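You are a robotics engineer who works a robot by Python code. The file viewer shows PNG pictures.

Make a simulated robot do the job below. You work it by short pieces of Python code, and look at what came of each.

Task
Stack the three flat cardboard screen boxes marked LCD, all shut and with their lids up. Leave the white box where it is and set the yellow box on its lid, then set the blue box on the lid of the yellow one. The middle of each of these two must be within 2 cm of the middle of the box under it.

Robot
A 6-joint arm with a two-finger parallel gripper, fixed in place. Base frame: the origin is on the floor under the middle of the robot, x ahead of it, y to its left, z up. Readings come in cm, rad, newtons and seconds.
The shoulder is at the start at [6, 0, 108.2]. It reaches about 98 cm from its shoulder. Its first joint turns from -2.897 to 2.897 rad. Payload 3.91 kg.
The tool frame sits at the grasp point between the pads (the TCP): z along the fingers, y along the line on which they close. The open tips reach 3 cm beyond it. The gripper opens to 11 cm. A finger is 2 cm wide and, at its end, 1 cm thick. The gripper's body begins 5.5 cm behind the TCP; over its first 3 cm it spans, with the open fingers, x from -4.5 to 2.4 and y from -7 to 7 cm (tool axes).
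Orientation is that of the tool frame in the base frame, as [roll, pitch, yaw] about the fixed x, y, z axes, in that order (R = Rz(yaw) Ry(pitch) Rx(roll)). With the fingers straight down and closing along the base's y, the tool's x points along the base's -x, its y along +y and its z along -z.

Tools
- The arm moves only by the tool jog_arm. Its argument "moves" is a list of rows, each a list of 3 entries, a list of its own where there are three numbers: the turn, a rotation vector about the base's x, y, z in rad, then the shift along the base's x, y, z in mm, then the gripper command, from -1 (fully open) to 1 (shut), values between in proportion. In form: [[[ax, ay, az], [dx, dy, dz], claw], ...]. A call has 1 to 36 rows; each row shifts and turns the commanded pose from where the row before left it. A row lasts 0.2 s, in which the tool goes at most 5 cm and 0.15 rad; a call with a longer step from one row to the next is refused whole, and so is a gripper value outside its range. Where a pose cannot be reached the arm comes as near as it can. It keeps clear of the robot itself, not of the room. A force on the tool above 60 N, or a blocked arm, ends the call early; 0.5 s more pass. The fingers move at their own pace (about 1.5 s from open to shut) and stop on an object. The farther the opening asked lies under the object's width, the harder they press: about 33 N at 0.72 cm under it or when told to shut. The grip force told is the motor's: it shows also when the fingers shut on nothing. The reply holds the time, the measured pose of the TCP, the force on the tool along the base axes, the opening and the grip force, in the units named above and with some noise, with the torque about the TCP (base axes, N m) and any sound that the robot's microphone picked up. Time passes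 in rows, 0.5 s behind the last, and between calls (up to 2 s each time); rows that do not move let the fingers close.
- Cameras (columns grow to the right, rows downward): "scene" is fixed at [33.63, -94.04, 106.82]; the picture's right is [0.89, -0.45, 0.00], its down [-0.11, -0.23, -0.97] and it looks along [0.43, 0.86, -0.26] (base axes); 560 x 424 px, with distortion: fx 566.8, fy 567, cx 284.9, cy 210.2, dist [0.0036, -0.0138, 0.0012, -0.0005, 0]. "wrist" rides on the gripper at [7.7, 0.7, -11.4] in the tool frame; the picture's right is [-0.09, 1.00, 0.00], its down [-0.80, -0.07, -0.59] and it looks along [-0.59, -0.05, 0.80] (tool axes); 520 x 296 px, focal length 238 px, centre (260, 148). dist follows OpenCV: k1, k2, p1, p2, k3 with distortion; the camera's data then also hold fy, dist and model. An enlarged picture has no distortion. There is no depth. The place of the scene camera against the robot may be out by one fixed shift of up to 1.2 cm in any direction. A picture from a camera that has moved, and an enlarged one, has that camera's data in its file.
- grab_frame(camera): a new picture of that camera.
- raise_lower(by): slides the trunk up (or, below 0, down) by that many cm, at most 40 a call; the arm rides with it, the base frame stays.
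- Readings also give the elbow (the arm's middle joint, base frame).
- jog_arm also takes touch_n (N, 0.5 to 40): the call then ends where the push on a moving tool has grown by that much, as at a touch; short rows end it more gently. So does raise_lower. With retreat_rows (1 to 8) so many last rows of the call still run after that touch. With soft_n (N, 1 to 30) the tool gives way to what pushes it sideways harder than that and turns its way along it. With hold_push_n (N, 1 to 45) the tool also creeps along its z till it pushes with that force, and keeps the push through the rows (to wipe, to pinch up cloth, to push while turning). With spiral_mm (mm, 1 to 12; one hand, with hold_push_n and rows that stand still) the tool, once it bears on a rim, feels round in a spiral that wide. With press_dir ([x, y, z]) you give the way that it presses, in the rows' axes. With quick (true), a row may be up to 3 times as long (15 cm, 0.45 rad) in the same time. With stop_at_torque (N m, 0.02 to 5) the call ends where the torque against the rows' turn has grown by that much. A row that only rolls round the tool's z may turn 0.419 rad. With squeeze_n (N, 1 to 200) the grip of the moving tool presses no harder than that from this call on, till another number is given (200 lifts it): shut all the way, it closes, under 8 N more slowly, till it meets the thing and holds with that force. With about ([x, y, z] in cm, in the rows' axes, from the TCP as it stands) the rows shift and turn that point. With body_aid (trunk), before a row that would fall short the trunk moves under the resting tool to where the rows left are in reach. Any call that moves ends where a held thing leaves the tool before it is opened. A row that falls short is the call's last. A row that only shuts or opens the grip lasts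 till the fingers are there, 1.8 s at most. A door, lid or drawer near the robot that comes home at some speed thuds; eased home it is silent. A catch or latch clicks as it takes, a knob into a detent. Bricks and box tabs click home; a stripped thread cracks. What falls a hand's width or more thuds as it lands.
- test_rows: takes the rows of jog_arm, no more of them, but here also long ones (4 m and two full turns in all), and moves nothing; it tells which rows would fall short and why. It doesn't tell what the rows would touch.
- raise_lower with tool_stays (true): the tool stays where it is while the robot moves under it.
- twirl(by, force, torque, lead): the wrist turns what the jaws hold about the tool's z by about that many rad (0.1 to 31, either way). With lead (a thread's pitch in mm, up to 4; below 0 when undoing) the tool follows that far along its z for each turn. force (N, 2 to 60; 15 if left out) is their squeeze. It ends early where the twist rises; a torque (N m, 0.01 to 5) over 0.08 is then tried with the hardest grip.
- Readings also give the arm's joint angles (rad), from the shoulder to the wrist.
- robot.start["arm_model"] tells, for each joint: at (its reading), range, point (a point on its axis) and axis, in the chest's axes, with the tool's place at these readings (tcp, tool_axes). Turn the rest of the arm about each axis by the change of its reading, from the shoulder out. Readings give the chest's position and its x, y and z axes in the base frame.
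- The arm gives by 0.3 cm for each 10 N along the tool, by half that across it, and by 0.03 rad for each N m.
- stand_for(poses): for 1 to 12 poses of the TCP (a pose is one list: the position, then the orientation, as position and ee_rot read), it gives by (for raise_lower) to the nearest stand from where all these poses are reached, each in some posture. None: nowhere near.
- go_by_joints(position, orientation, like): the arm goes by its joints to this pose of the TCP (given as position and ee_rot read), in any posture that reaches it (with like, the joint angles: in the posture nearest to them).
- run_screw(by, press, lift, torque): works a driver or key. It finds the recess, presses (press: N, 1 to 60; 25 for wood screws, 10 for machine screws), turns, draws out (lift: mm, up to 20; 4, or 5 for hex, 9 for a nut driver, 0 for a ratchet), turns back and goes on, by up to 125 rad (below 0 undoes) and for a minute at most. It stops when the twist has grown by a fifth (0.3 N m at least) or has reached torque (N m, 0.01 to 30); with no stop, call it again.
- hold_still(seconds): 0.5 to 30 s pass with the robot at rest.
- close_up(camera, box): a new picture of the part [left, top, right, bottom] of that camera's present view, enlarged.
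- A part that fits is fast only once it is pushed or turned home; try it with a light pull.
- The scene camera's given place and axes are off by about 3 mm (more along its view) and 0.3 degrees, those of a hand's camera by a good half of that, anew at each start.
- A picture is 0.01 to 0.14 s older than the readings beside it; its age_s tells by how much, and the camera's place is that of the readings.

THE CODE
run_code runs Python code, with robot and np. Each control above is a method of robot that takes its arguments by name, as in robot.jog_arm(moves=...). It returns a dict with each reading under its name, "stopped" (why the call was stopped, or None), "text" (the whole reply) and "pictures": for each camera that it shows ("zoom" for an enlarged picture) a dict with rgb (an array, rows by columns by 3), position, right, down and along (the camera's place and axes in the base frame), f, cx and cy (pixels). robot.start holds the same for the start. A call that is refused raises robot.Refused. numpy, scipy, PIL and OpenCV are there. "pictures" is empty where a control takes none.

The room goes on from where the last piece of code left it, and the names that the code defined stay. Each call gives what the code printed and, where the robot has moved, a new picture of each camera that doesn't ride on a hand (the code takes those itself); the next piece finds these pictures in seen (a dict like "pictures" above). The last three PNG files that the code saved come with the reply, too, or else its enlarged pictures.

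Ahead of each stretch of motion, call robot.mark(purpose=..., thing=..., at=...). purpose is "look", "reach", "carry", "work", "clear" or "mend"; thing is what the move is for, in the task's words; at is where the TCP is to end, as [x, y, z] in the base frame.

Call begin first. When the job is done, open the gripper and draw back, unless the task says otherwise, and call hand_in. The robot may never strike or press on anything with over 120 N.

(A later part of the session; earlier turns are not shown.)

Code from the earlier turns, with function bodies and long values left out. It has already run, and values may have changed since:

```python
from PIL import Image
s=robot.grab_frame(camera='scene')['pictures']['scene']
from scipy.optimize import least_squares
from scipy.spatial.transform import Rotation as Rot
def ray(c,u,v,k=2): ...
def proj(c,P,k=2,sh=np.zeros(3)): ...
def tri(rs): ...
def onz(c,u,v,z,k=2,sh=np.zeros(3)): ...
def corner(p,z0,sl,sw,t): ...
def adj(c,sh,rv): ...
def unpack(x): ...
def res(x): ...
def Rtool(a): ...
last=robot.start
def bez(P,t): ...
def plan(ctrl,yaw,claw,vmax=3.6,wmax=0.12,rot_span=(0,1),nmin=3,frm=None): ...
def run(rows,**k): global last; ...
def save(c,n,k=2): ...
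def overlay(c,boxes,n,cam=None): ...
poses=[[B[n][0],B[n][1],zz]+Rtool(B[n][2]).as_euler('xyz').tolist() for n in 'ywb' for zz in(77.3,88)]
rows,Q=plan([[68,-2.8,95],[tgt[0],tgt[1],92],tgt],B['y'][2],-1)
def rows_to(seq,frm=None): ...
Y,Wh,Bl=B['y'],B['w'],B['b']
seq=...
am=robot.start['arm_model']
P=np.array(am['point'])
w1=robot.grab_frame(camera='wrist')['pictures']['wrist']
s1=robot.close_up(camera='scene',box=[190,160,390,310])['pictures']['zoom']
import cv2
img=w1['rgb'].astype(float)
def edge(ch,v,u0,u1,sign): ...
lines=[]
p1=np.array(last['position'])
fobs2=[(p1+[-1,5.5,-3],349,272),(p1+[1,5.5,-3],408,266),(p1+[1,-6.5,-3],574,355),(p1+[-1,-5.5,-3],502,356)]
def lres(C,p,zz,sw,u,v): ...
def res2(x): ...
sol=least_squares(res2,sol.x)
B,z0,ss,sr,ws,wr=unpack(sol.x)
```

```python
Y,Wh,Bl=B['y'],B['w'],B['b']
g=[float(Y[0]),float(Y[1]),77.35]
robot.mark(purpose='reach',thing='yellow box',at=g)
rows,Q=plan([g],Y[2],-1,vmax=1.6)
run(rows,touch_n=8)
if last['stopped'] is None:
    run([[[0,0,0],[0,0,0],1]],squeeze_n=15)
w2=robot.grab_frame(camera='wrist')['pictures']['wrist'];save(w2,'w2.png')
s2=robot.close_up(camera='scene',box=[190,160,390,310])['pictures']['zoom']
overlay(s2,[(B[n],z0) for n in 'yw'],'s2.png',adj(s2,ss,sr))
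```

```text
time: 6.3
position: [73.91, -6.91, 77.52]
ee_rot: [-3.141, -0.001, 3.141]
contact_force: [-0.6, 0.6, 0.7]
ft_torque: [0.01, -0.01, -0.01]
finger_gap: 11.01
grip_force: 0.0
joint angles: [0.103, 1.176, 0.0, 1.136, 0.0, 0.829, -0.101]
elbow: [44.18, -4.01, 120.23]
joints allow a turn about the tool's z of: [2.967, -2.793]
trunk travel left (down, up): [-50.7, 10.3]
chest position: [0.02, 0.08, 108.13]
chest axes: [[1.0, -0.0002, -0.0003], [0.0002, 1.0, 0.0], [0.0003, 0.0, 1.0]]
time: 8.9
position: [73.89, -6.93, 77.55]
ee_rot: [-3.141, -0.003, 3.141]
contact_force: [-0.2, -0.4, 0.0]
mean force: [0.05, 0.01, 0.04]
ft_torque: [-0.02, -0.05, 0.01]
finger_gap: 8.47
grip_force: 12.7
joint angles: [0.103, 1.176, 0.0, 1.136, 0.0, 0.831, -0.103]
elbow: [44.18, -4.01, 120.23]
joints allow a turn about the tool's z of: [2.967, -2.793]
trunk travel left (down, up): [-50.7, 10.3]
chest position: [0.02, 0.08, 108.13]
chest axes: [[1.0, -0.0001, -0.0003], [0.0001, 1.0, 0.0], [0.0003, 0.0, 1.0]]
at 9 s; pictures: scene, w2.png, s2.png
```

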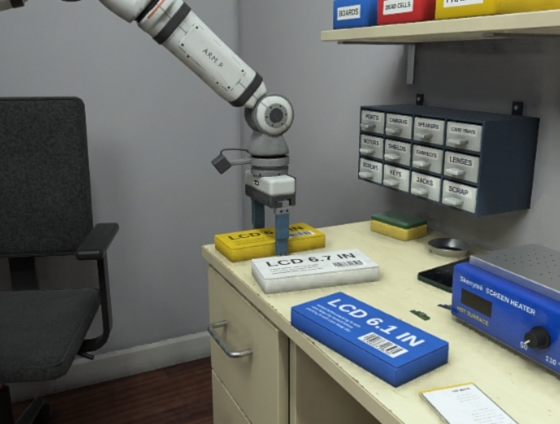

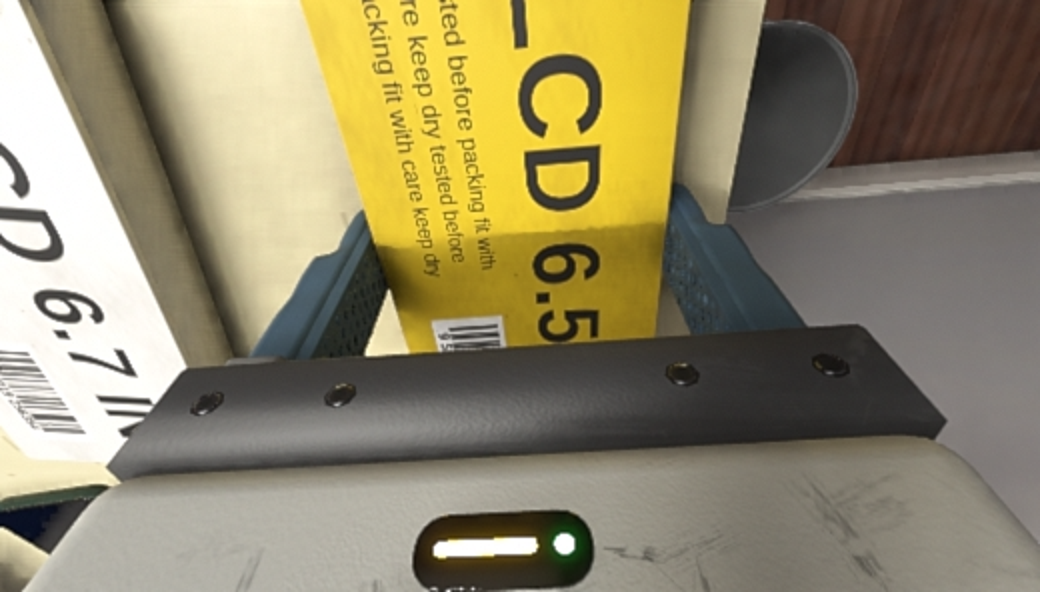

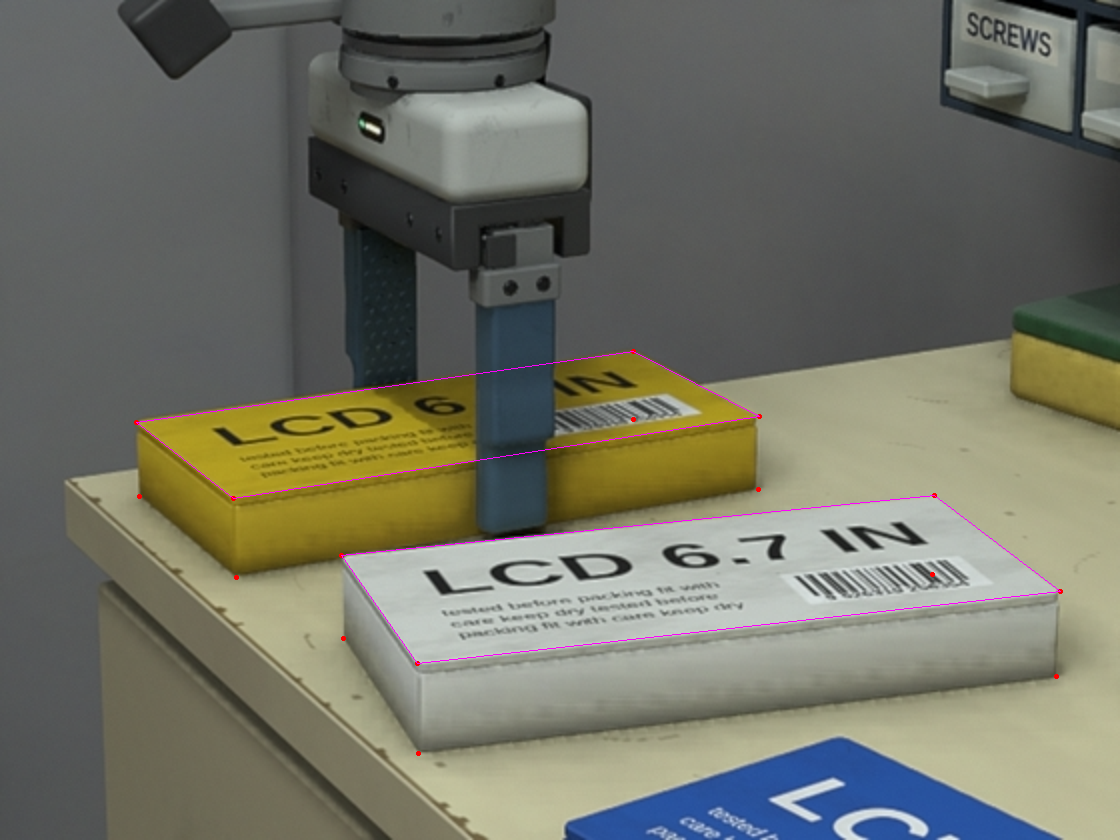

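```python
gy=np.array(last['position'])
zp=gy[2]+Wh[5]
robot.mark(purpose='carry',thing='yellow box',at=[float(Wh[0]),float(Wh[1]),float(zp)])
rows,Q=plan([[gy[0],gy[1],85],[Wh[0],Wh[1],86],[Wh[0]-0.04,Wh[1],zp+1.2]],Wh[2],1,vmax=2.6)
print(Q)
run(rows)
w3=robot.grab_frame(camera='wrist')['pictures']['wrist'];save(w3,'w3.png')
s3=robot.close_up(camera='scene',box=[220,180,410,322])['pictures']['zoom']
overlay(s3,[(Wh,z0),(Wh,z0+last['position'][2]-gy[2])],'s3.png',adj(s3,ss,sr))
```

```text
[[ 73.89   -6.93   77.55 ]
 [ 73.89   -6.939  77.85 ]
 [ 73.89   -7.071  78.72 ]
 [ 73.889  -7.61   80.021]
 [ 73.888  -8.809  81.435]
 [ 73.886 -10.639  82.649]
 [ 73.883 -12.888  83.52 ]
 [ 73.879 -15.323  84.014]
 [ 73.873 -17.732  84.131]
 [ 73.866 -19.916  83.872]
 [ 73.858 -21.661  83.244]
 [ 73.848 -22.719  82.327]
 [ 73.841 -23.04   81.513]
 [ 73.839 -23.061  81.214]]
time: 11.8
position: [73.79, -23.02, 80.93]
ee_rot: [3.14, 0.008, 2.965]
contact_force: [-0.3, -0.1, -0.8]
ft_torque: [0.0, -0.01, 0.01]
finger_gap: 8.47
grip_force: 12.0
joint angles: [0.328, 1.201, 0.0, 0.963, 0.005, 0.967, -0.155]
elbow: [42.67, -12.58, 118.92]
joints allow a turn about the tool's z of: [3.142, -2.793]
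trunk travel left (down, up): [-50.7, 10.3]
chest position: [0.02, 0.08, 108.13]
chest axes: [[1.0, -0.0001, -0.0004], [0.0001, 1.0, 0.0], [0.0004, 0.0, 1.0]]
at 12 s; pictures: scene, w3.png, s3.png
```

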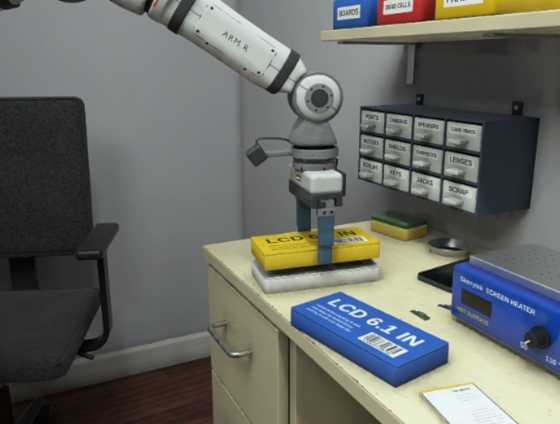

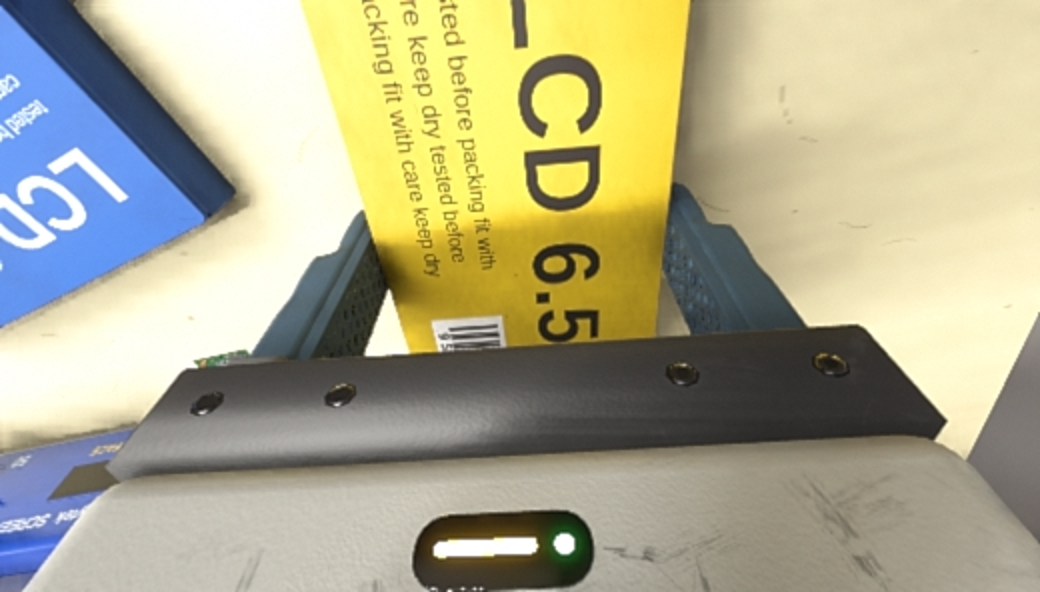

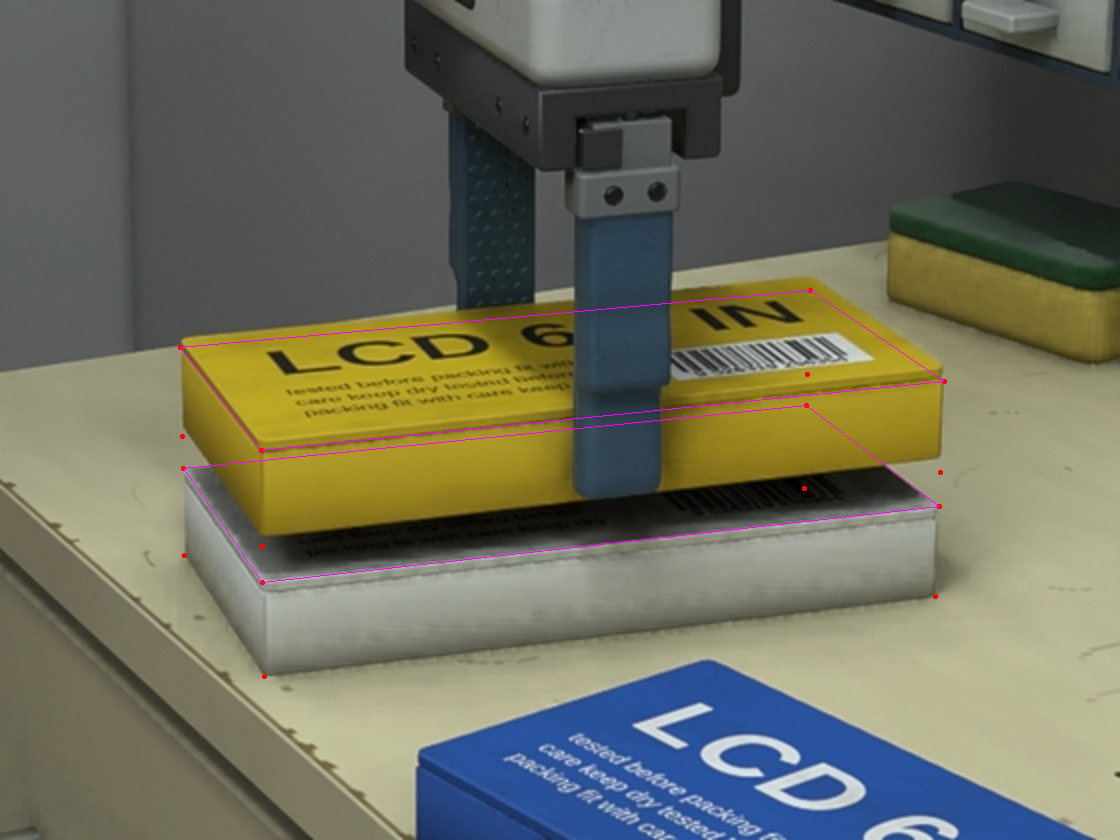

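```python
robot.mark(purpose='carry',thing='yellow box',at=[float(Wh[0]),float(Wh[1]),float(zp)])
run([[[0,0,0],[0,0,-d],1] for d in(3,3,2.5,2,1.5,1.5,1.5,1.5)],touch_n=2.5)
s4=robot.close_up(camera='scene',box=[220,180,410,322])['pictures']['zoom']
overlay(s4,[(Wh,z0),(Wh,z0+Wh[5])],'s4.png',adj(s4,ss,sr))
# plan blue grasp with a slight lean about the closing axis
def Rlean(a,l): return Rot.from_rotvec([0,0,a])*Rot.from_rotvec([0,-l,0])*Rtool(0)
for l in(0,0.1,0.15,0.2):
    R=Rlean(Bl[2],l);wp=np.array([Bl[0],Bl[1],75.3])-R.apply([0,0,22.7])
    print(l,R.apply([0,0,1]),np.linalg.norm(wp-[6,0,108.2]))
```

```text
time: 13.8
position: [73.86, -23.08, 79.89]
ee_rot: [3.14, 0.005, 2.966]
contact_force: [0.9, 0.3, -0.9]
ft_torque: [-0.03, 0.05, 0.02]
finger_gap: 8.47
grip_force: 12.4
joint angles: [0.33, 1.223, 0.0, 0.953, 0.002, 0.962, -0.155]
elbow: [42.91, -12.97, 118.28]
joints allow a turn about the tool's z of: [3.142, -2.793]
trunk travel left (down, up): [-50.8, 10.2]
chest position: [0.02, 0.08, 108.13]
chest axes: [[1.0, -0.0001, -0.0003], [0.0001, 1.0, 0.0], [0.0003, 0.0, 1.0]]
stopped in row 7: the force on the tool changed by as much as was asked; the commanded pose now lies on the row's line, as far along as the tool got
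0 [ 0.  0. -1.] 77.39911348946714
0.1 [ 0.017 -0.098 -0.995] 75.84491440985617
0.15 [ 0.026 -0.147 -0.989] 75.09801522059836
0.2 [ 0.034 -0.196 -0.98 ] 74.37461398132629
at 14 s; pictures: scene, s4.png
```

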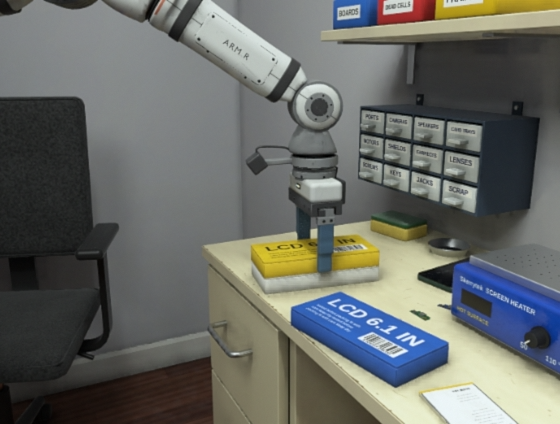

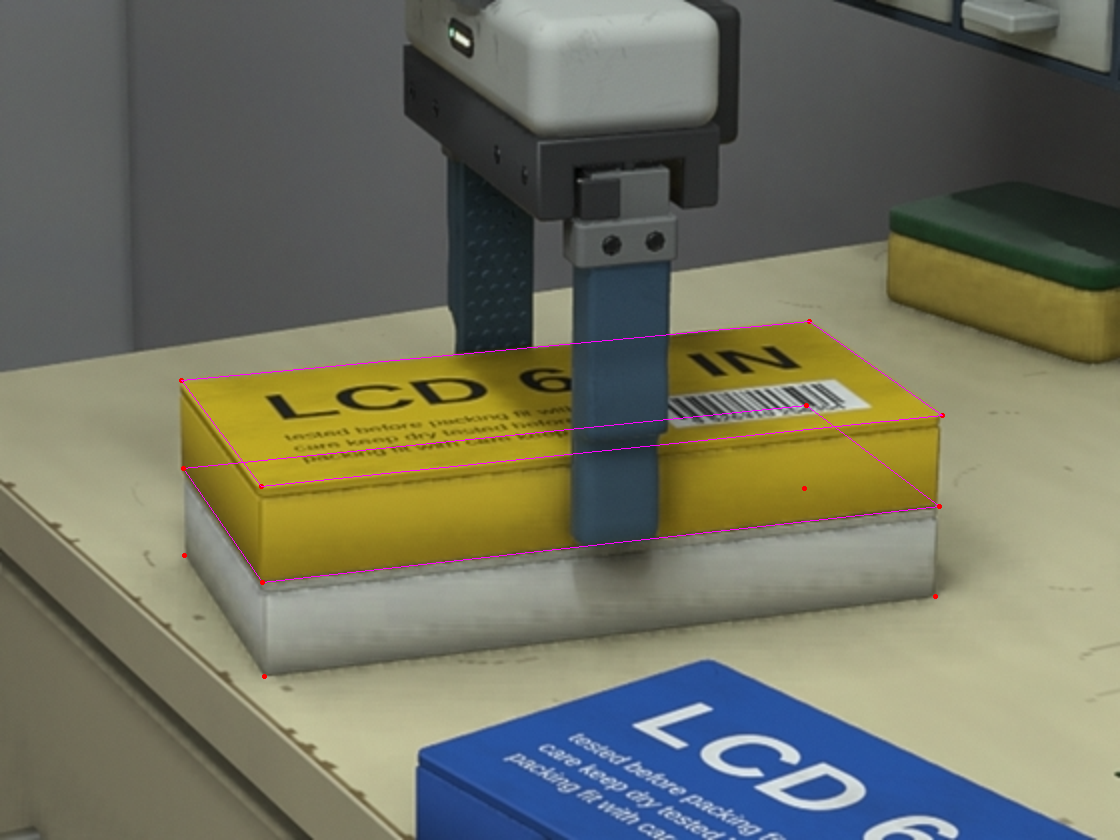

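```python
LEAN=0.15
Rtool0=Rtool
def Rlean(a,l): return Rot.from_rotvec([0,0,a])*Rot.from_rotvec([0,-l,0])*Rot.from_matrix(np.diag([-1.,1,-1]))
p=np.array(last['position'])
robot.mark(purpose='clear',thing='yellow box',at=[float(p[0]),float(p[1]),float(p[2]+4.5)])
run([[[0,0,0],[0,0,0],-1]]+[[[0,0,0],[0,0,d],-1] for d in(6,13,15,11)])
assert last['stopped'] is None and last['finger_gap']>10.5
Rtool=lambda a:Rlean(a,LEAN)
dirz=Rtool(Bl[2]).apply([0,0,1])
gb=np.array([Bl[0]-2*dirz[0],Bl[1]-2*dirz[1],77.5])
rows,Q=plan([[p[0]-0.7,p[1]-3,87],[gb[0],gb[1],88],[gb[0],gb[1],82.5]],Bl[2],-1,wmax=0.135)
t=robot.test_rows(moves=rows+[[[0,0,0],[0,0,-50],-1]]);print(len(rows),t['text'])
assert 'every row is in reach' in t['text']
robot.mark(purpose='reach',thing='blue box',at=gb.tolist())
run(rows)
w5=robot.grab_frame(camera='wrist')['pictures']['wrist']
overlay(w5,[(Bl,z0)],'w5.png')
s5=robot.close_up(camera='scene',box=[220,200,480,395])['pictures']['zoom']
overlay(s5,[(Bl,z0),(Wh,z0+Wh[5])],'s5.png',adj(s5,ss,sr))
```

```text
time: 15.7
position: [73.98, -23.24, 84.39]
ee_rot: [3.14, 0.005, 2.966]
contact_force: [-0.9, 0.4, 0.6]
ft_torque: [-0.01, 0.03, -0.01]
finger_gap: 11.0
grip_force: 0.0
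joint angles: [0.33, 1.154, 0.0, 0.967, 0.002, 1.016, -0.154]
elbow: [42.02, -12.41, 120.95]
joints allow a turn about the tool's z of: [3.142, -2.793]
trunk travel left (down, up): [-50.8, 10.2]
chest position: [0.01, 0.08, 108.13]
chest axes: [[1.0, -0.0001, -0.0003], [0.0001, 1.0, 0.0], [0.0003, 0.0, 1.0]]
15 every row is in reach
time: 19.0
position: [68.53, -43.73, 82.37]
ee_rot: [-3.141, 0.146, 1.746]
contact_force: [0.8, -0.7, 0.0]
ft_torque: [-0.04, -0.01, 0.0]
finger_gap: 11.0
grip_force: 0.0
joint angles: [0.581, 1.283, 0.0, 0.752, -0.127, 1.009, 0.88]
elbow: [39.03, -21.56, 116.19]
joints allow a turn about the tool's z of: [2.094, -3.84]
trunk travel left (down, up): [-50.8, 10.2]
chest position: [-0.01, 0.08, 108.14]
chest axes: [[1.0, 0.0, 0.0], [0.0, 1.0, 0.0], [0.0, 0.0, 1.0]]
at 19 s; pictures: scene, w5.png, s5.png
```

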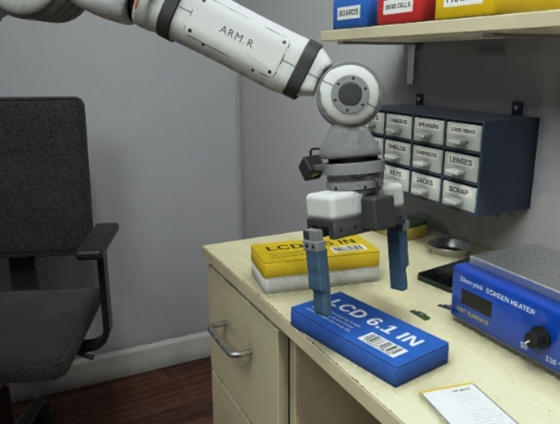

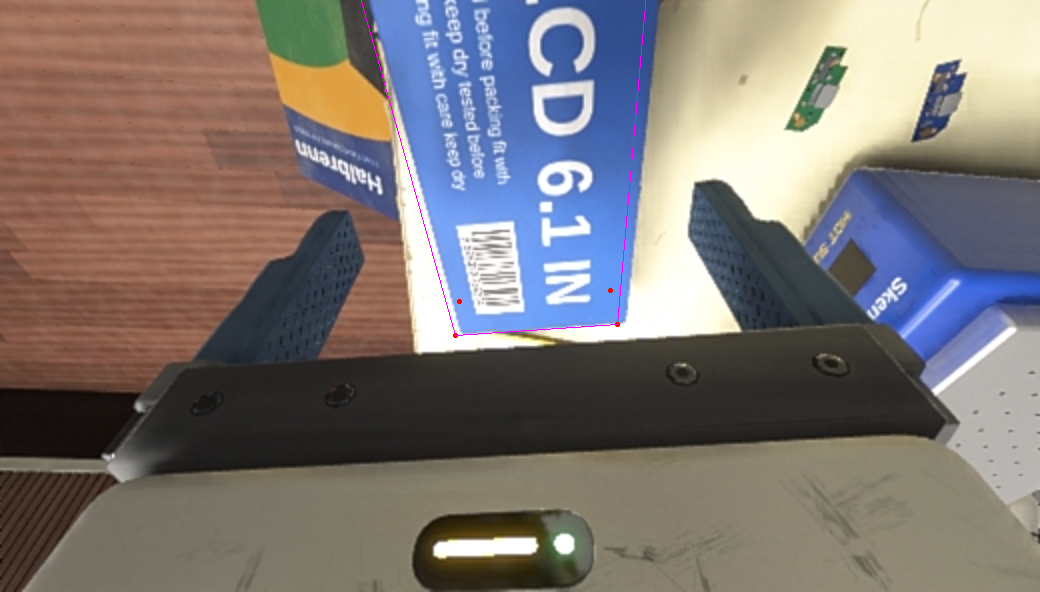

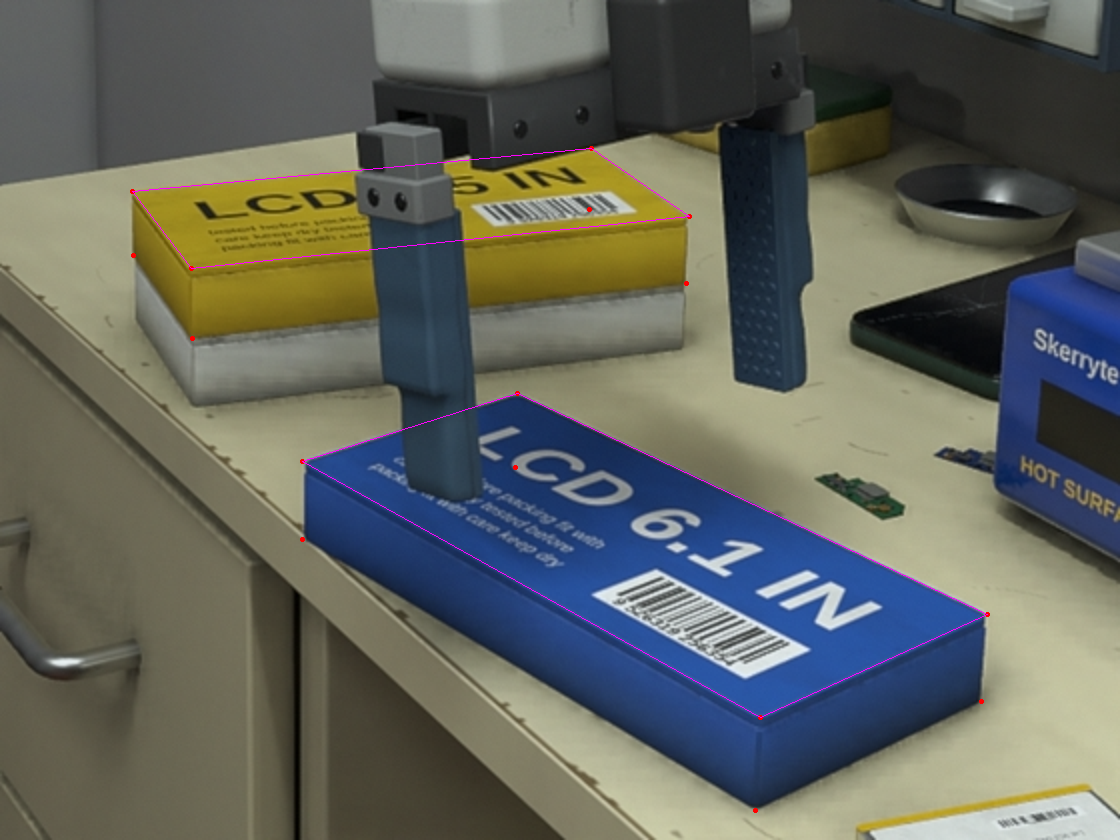

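```python
ztop=z0+Bl[5]
ax=np.array([np.cos(Bl[2]),np.sin(Bl[2]),0]);ay=np.array([-np.sin(Bl[2]),np.cos(Bl[2]),0]);c0=np.array([Bl[0],Bl[1],ztop])
pts=[(462,333),(627,323),(402,110),(659,2),(372,2)]
o=np.array([[(onz(w5,u,v,ztop)-c0)@ax,(onz(w5,u,v,ztop)-c0)@ay] for u,v in pts]);print(o)
off=(o[0,1]+o[1,1]+o[3,1]+o[4,1])/4;print(off)
assert abs(off)<0.7
g=gb+ay*off*0.7;g[2]=77.45
robot.mark(purpose='reach',thing='blue box',at=g.tolist())
rows,Q=plan([g],Bl[2],-1,vmax=1.6)
run(rows,touch_n=8)
if last['stopped'] is None:
    run([[[0,0,0],[0,0,0],1]],squeeze_n=15)
w6=robot.grab_frame(camera='wrist')['pictures']['wrist'];save(w6,'w6.png')
s6=robot.close_up(camera='scene',box=[220,200,480,395])['pictures']['zoom']
overlay(s6,[(Bl,z0),(Wh,z0+Wh[5])],'s6.png',adj(s6,ss,sr))
```

```text
[[ 8.835 -3.833]
 [ 8.907  4.67 ]
 [-2.983 -3.874]
 [-5.496  4.591]
 [-6.256 -3.913]]
0.37873670716552366
time: 21.5
position: [69.04, -43.76, 77.57]
ee_rot: [3.136, 0.149, 1.736]
contact_force: [-0.1, 0.2, 0.1]
ft_torque: [-0.01, 0.01, -0.01]
finger_gap: 11.0
grip_force: 0.0
joint angles: [0.578, 1.386, 0.0, 0.674, -0.131, 0.979, 0.895]
elbow: [39.56, -21.86, 111.82]
joints allow a turn about the tool's z of: [2.094, -3.84]
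trunk travel left (down, up): [-50.8, 10.2]
chest position: [-0.01, 0.08, 108.14]
chest axes: [[1.0, 0.0, -0.0001], [0.0, 1.0, 0.0], [0.0001, 0.0, 1.0]]
time: 23.4
position: [68.98, -43.75, 77.46]
ee_rot: [3.138, 0.149, 1.736]
contact_force: [0.0, 0.7, -0.3]
mean force: [-0.1, -0.13, -0.03]
ft_torque: [0.01, 0.02, 0.01]
finger_gap: 8.47
grip_force: 12.7
joint angles: [0.578, 1.389, 0.0, 0.667, -0.131, 0.984, 0.895]
elbow: [39.58, -21.44, 112.14]
joints allow a turn about the tool's z of: [2.094, -3.84]
trunk travel left (down, up): [-50.8, 10.2]
chest position: [0.01, 0.07, 108.13]
chest axes: [[1.0, 0.0, -0.0003], [0.0, 1.0, 0.0001], [0.0003, -0.0001, 1.0]]
heard: pop
at 23 s; pictures: scene, w6.png, s6.png
```

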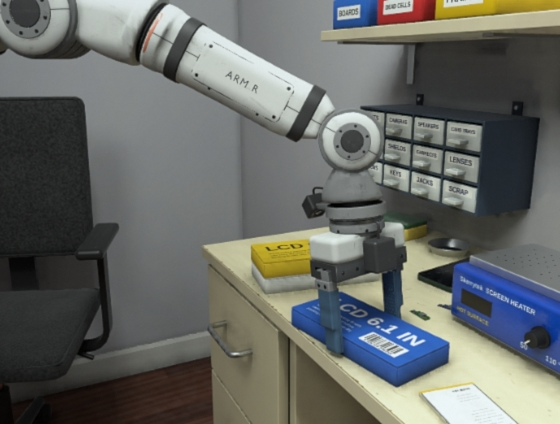

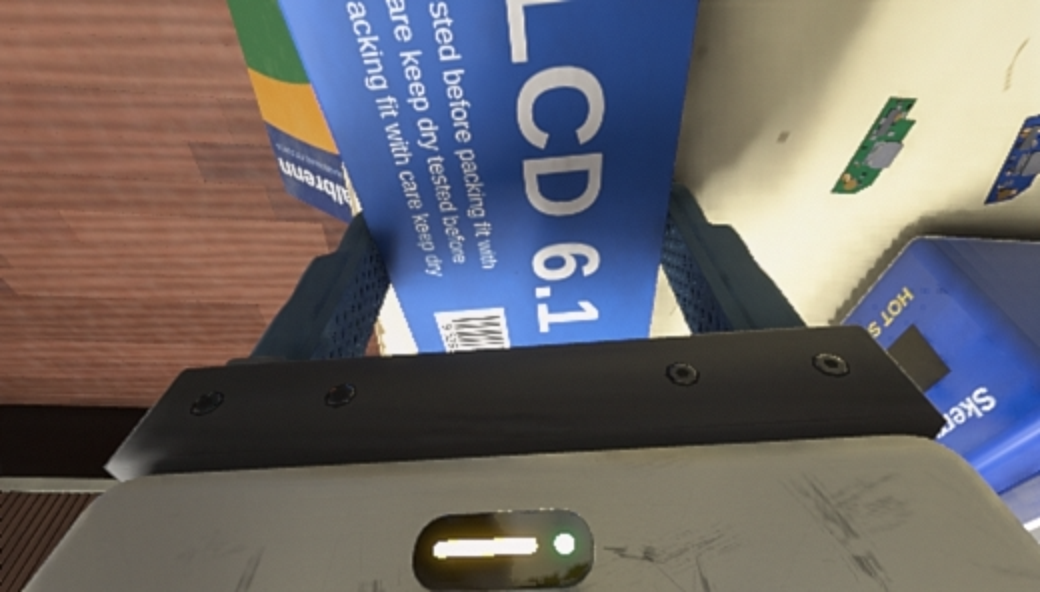

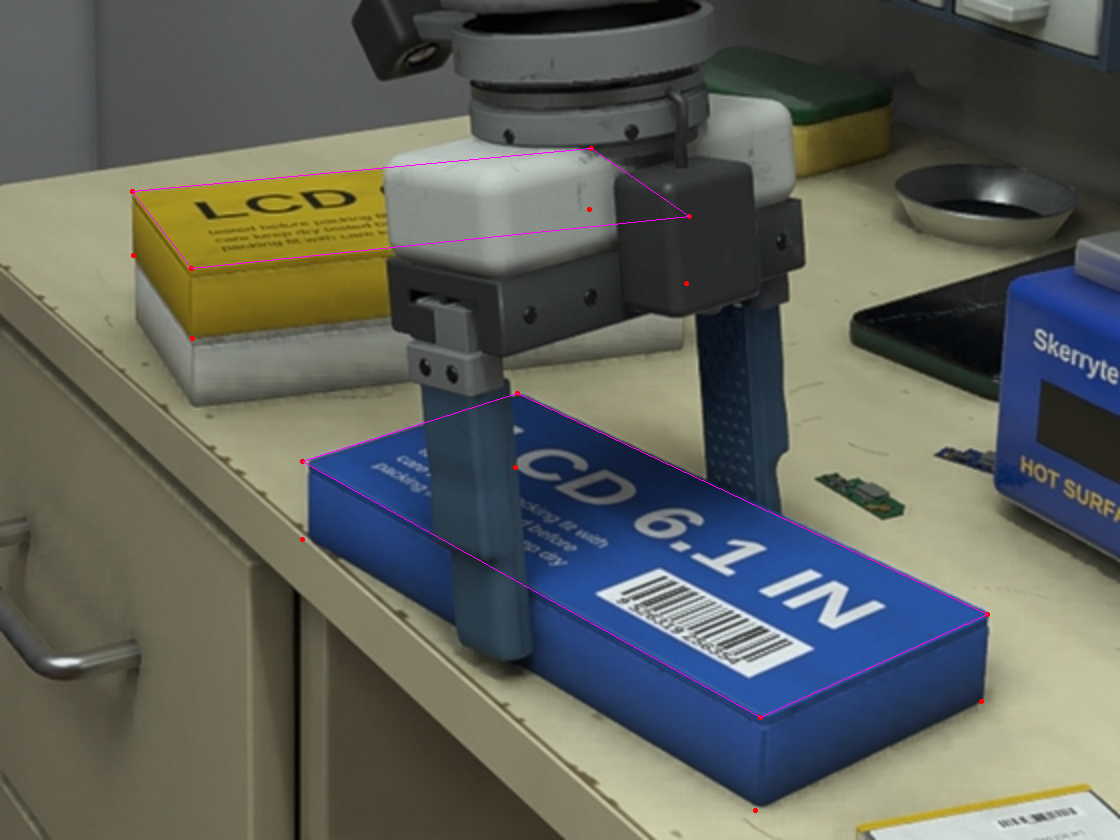

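```python
a=robot.close_up(camera='scene',box=[282,272,457,404])['pictures']['zoom'];save(a,'a.png')
b=robot.close_up(camera='scene',box=[355,315,460,394])['pictures']['zoom'];save(b,'b.png')
sn=robot.grab_frame(camera='scene')['pictures']['scene']
d=np.abs(cv2.GaussianBlur(sn['rgb'],(3,3),0).astype(int)-cv2.GaussianBlur(s['rgb'],(3,3),0).astype(int))
Image.fromarray(np.clip(d*4,0,255).astype('uint8')).resize((1120,848)).save('d.png')
```

```text
at 23 s; pictures: a.png, b.png, d.png
```

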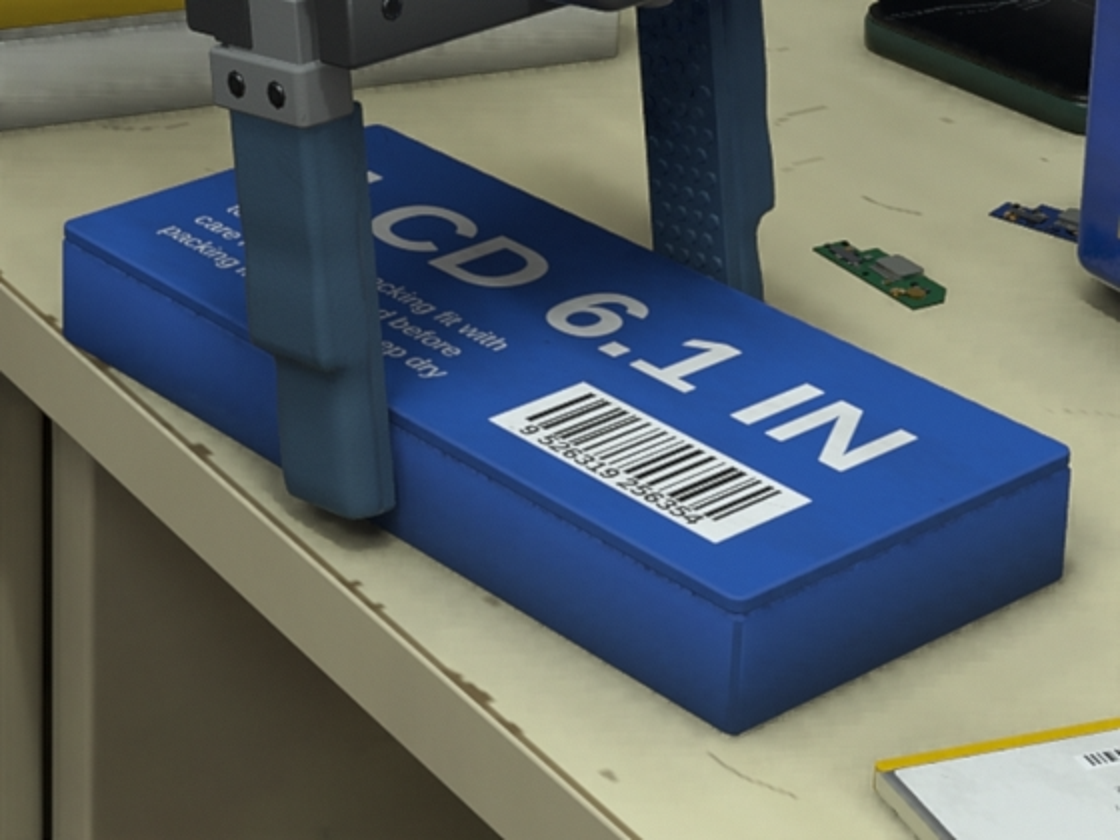

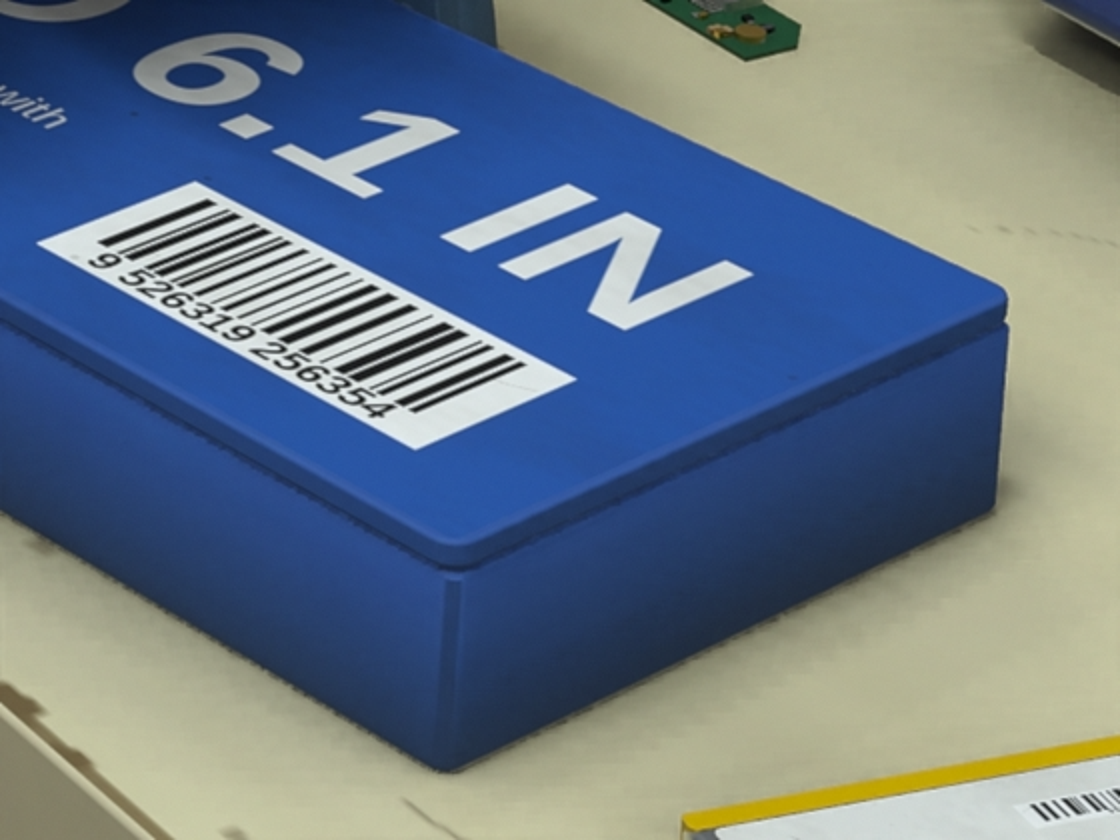

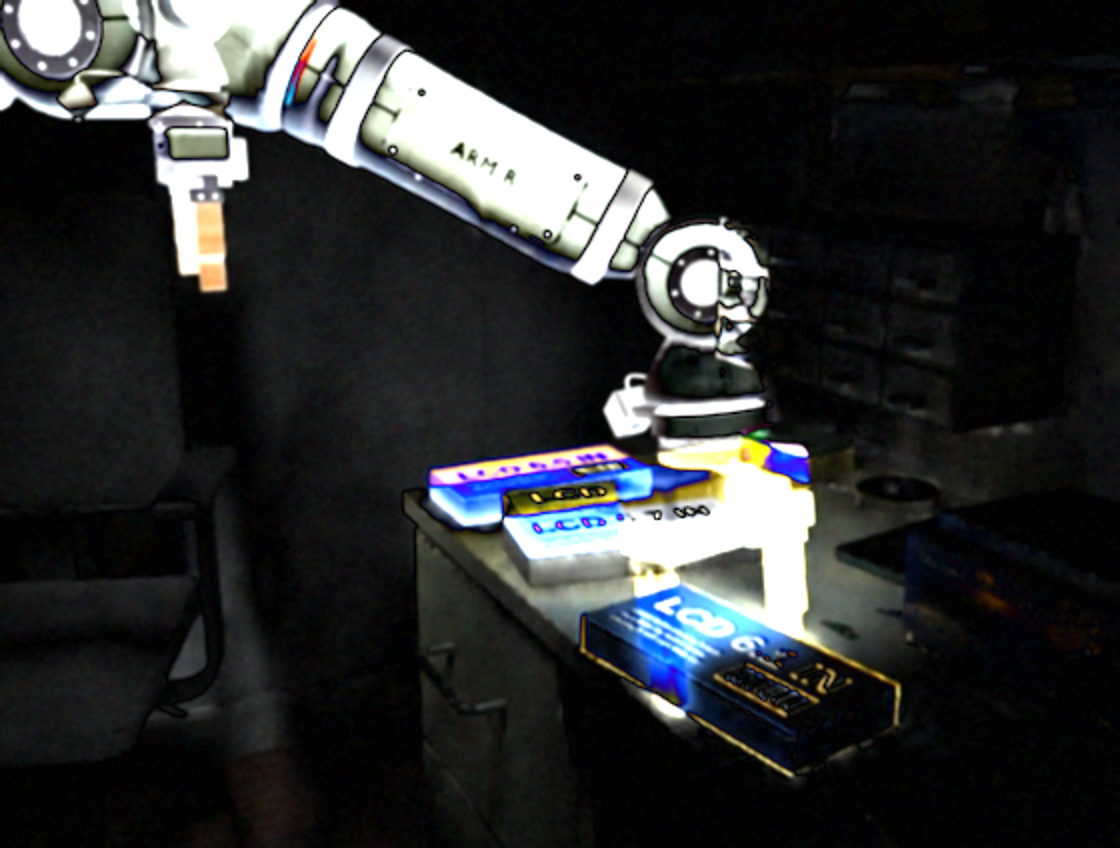

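```python
gbp=np.array([69.0,-43.76,77.52])
axw=np.array([np.cos(Wh[2]),np.sin(Wh[2]),0])
d_ax=(np.array([Bl[0],Bl[1],0])-gbp)@ax
tp=np.array([Wh[0],Wh[1],gbp[2]+2*2.47])-axw*d_ax
print(d_ax,tp)
hc=onz(adj(s6,ss,sr),1000,505,z0);print('heater corner',hc)
rows,Q=plan([[gbp[0],gbp[1],90],[tp[0],tp[1],88.5],[tp[0],tp[1],tp[2]+1.1]],Wh[2],1,vmax=2.8,wmax=0.135,rot_span=(0.08,0.97))
yaw=Bl[2]+np.r_[0,np.cumsum([r[0][2] for r in rows])]
ayw=np.array([-axw[1],axw[0],0]);ok=True
for q,a_ in zip(Q,yaw):
    C=np.array([corner([q[0],q[1],a_,18,8.5,0],z0+q[2]-gbp[2],i,j,0) for i in(-1,1) for j in(-1,1)])
    gap=-(((C-[Wh[0],Wh[1],0])@ayw).max())-4.25;h=C[0,2]-(z0+4.94)
    hd=min(np.hypot(max(hc[0]-1-c[0],0),max(c[1]-hc[1]-3,0)) for c in C)
    print(q,round(a_,2),'side gap %.1f over lid %.1f heater %.1f'%(gap,h,hd))
    if (gap<2 and h<1) or hd<2: ok=False
t=robot.test_rows(moves=rows);print(t['text'],ok)
if ok and 'every row is in reach' in t['text']:
    robot.mark(purpose='carry',thing='blue box',at=tp.tolist())
    run(rows)
    s7=robot.close_up(camera='scene',box=[220,170,410,312])['pictures']['zoom']
    overlay(s7,[(Wh,z0+Wh[5]),(Wh,z0+last['position'][2]-gbp[2])],'s7.png',adj(s7,ss,sr))
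    w7=robot.grab_frame(camera='wrist')['pictures']['wrist'];save(w7,'w7.png')
```

```text
0.308469589464166 [ 73.575 -23.007  82.46 ]
heater corner [ 83.033 -43.587  73.952]
[ 68.98 -43.75  77.46] -1.4 side gap 7.1 over lid -5.0 heater 7.3
[ 68.981 -43.749  77.616] -1.4 side gap 7.1 over lid -4.8 heater 7.3
[ 68.985 -43.733  78.08 ] -1.4 side gap 7.1 over lid -4.4 heater 7.3
[ 69.002 -43.662  78.838] -1.4 side gap 7.0 over lid -3.6 heater 7.3
[ 69.046 -43.468  79.862] -1.39 side gap 6.8 over lid -2.6 heater 7.2
[ 69.139 -43.059  81.092] -1.36 side gap 6.3 over lid -1.4 heater 6.8
[ 69.3  -42.34  82.43] -1.3 side gap 5.6 over lid -0.0 heater 6.2
[ 69.542 -41.254  83.742] -1.23 side gap 4.5 over lid 1.3 heater 5.5
[ 69.861 -39.815  84.905] -1.13 side gap 3.1 over lid 2.4 heater 4.5
[ 70.242 -38.099  85.84 ] -1.02 side gap 1.6 over lid 3.4 heater 3.5
[ 70.662 -36.199  86.521] -0.9 side gap 0.1 over lid 4.1 heater 2.4
[ 71.103 -34.207  86.955] -0.76 side gap -1.3 over lid 4.5 heater 3.6
[ 71.545 -32.204  87.159] -0.63 side gap -2.6 over lid 4.7 heater 5.8
[ 71.975 -30.258  87.156] -0.51 side gap -3.8 over lid 4.7 heater 4.8
[ 72.378 -28.432  86.968] -0.41 side gap -4.9 over lid 4.5 heater 5.6
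[ 72.742 -26.785  86.616] -0.33 side gap -5.9 over lid 4.2 heater 7.2
[ 73.053 -25.373  86.121] -0.26 side gap -6.8 over lid 3.7 heater 8.9
[ 73.3   -24.255  85.507] -0.22 side gap -7.6 over lid 3.0 heater 10.3
[ 73.468 -23.494  84.819] -0.19 side gap -8.1 over lid 2.4 heater 11.3
[ 73.551 -23.115  84.167] -0.17 side gap -8.4 over lid 1.7 heater 11.7
[ 73.573 -23.014  83.716] -0.17 side gap -8.5 over lid 1.3 heater 11.8
[ 73.575 -23.007  83.56 ] -0.17 side gap -8.6 over lid 1.1 heater 11.9
every row is in reach True
time: 27.9
position: [73.66, -22.96, 83.61]
ee_rot: [-3.141, 0.156, 2.966]
contact_force: [0.6, -0.2, -1.2]
ft_torque: [0.03, 0.02, 0.02]
finger_gap: 8.47
grip_force: 12.7
joint angles: [0.335, 1.072, 0.0, 1.173, 0.037, 0.742, -0.183]
elbow: [40.84, -12.08, 124.2]
joints allow a turn about the tool's z of: [3.142, -2.793]
trunk travel left (down, up): [-50.8, 10.2]
chest position: [0.03, 0.06, 108.13]
chest axes: [[1.0, 0.0, -0.0005], [0.0, 1.0, 0.0002], [0.0005, -0.0002, 1.0]]
at 28 s; pictures: scene, s7.png, w7.png
```

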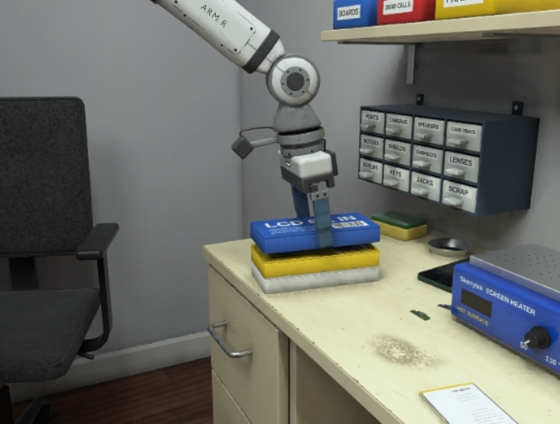

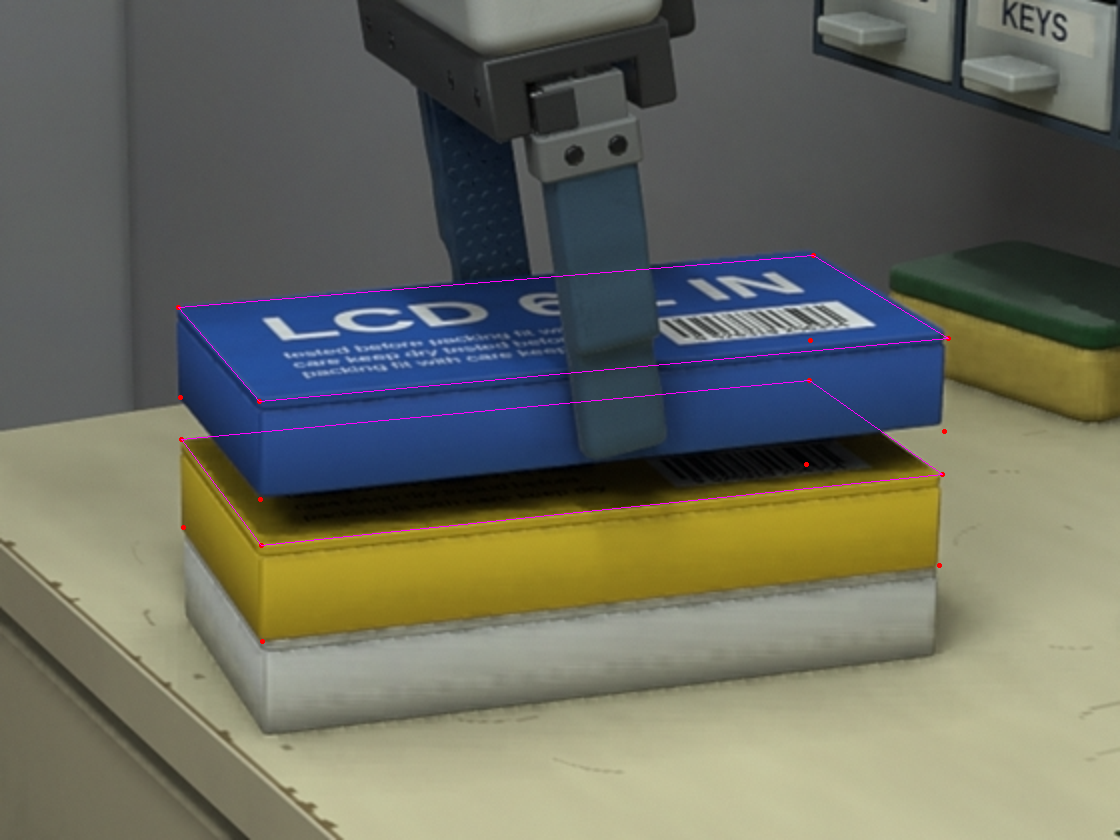

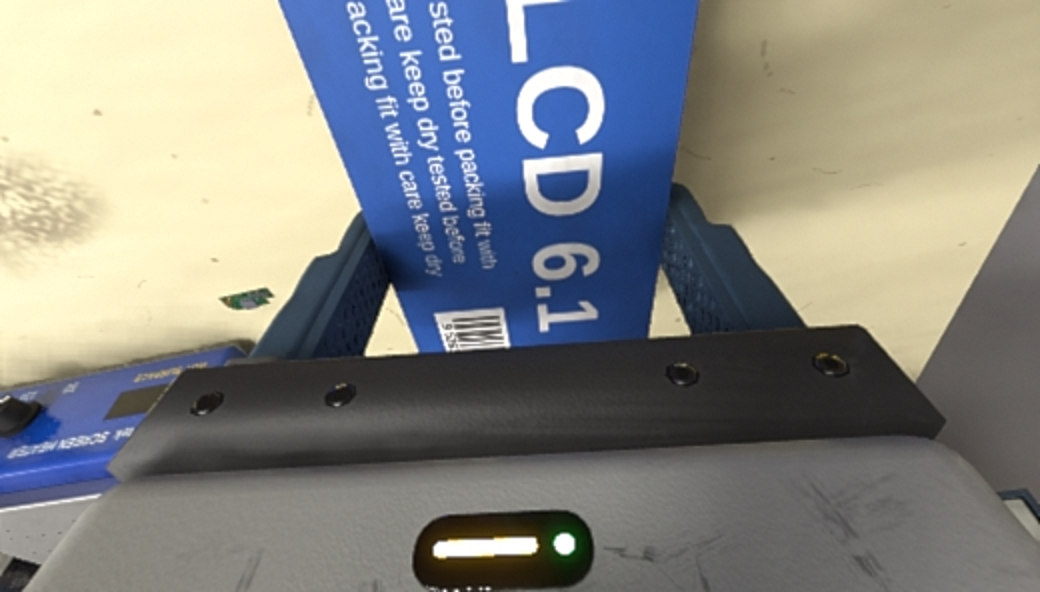

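```python
robot.mark(purpose='carry',thing='blue box',at=tp.tolist())
run([[[0,0,0],[0,0,-d],1] for d in(3,3,2.5,2,1.5,1.5,1.5,1.5)],touch_n=2.5)
s8=robot.close_up(camera='scene',box=[220,170,410,312])['pictures']['zoom']
overlay(s8,[(Wh,z0+2*Wh[5])],'s8.png',adj(s8,ss,sr))
```

```text
time: 29.8
position: [73.69, -23.06, 82.51]
ee_rot: [-3.141, 0.156, 2.966]
contact_force: [-0.2, -0.3, -0.8]
ft_torque: [0.02, -0.04, 0.0]
finger_gap: 8.47
grip_force: 12.4
joint angles: [0.335, 1.091, 0.0, 1.168, 0.037, 0.73, -0.185]
elbow: [41.08, -12.41, 123.45]
joints allow a turn about the tool's z of: [3.142, -2.793]
trunk travel left (down, up): [-50.8, 10.2]
chest position: [0.01, 0.08, 108.13]
chest axes: [[1.0, 0.0, -0.0003], [0.0, 1.0, 0.0], [0.0003, 0.0, 1.0]]
stopped in row 7: the force on the tool changed by as much as was asked; the commanded pose now lies on the row's line, as far along as the tool got
at 30 s; pictures: scene, s8.png
```

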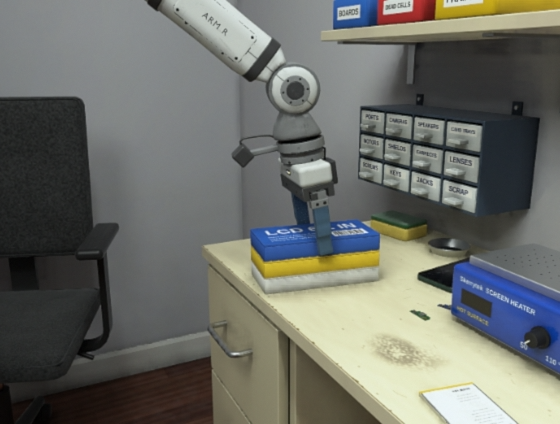

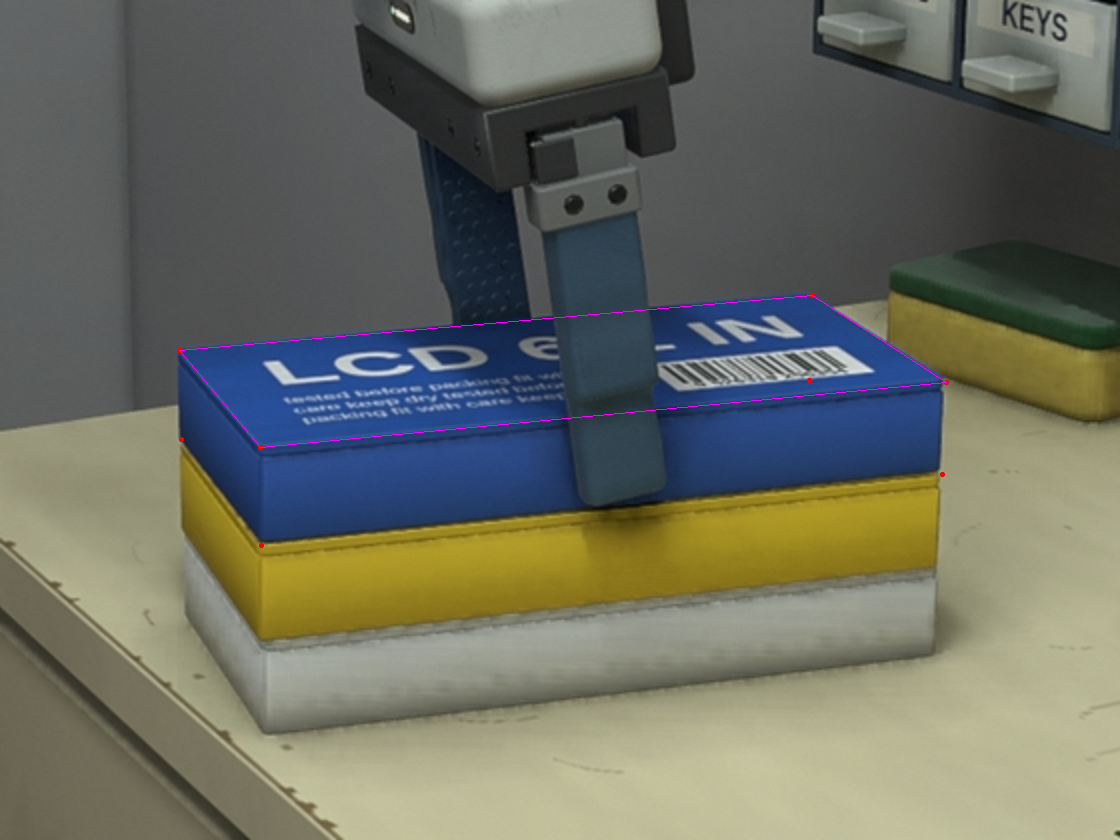

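```python
p=np.array(last['position']);e=p-axw*6+[0,0,14]
rows,Q=plan([p+[0,0,8]-axw*1,e],None,-1,vmax=3.2)
robot.mark(purpose='clear',thing='blue box',at=e.tolist())
run([[[0,0,0],[0,0,0],-1]]+rows)
s9=robot.close_up(camera='scene',box=[235,195,395,315])['pictures']['zoom'];save(s9,'s9.png')
overlay(s9,[(Wh,z0+i*Wh[5]) for i in range(3)],'s9o.png',adj(s9,ss,sr))
w9=robot.grab_frame(camera='wrist')['pictures']['wrist'];overlay(w9,[(Wh,z0+2*Wh[5])],'w9.png')
```

```text
time: 32.5
position: [67.58, -21.98, 96.46]
ee_rot: [-3.141, 0.156, 2.966]
contact_force: [0.4, 0.2, -0.3]
ft_torque: [-0.01, -0.02, -0.01]
finger_gap: 11.01
grip_force: 0.1
joint angles: [0.351, 0.747, 0.0, 1.442, 0.037, 0.799, -0.197]
elbow: [34.03, -10.36, 134.97]
joints allow a turn about the tool's z of: [3.142, -2.793]
trunk travel left (down, up): [-50.8, 10.2]
chest position: [-0.0, 0.08, 108.13]
chest axes: [[1.0, 0.0, -0.0002], [0.0, 1.0, 0.0], [0.0002, 0.0, 1.0]]
heard: snap
at 33 s; pictures: scene, s9.png, s9o.png, w9.png
```

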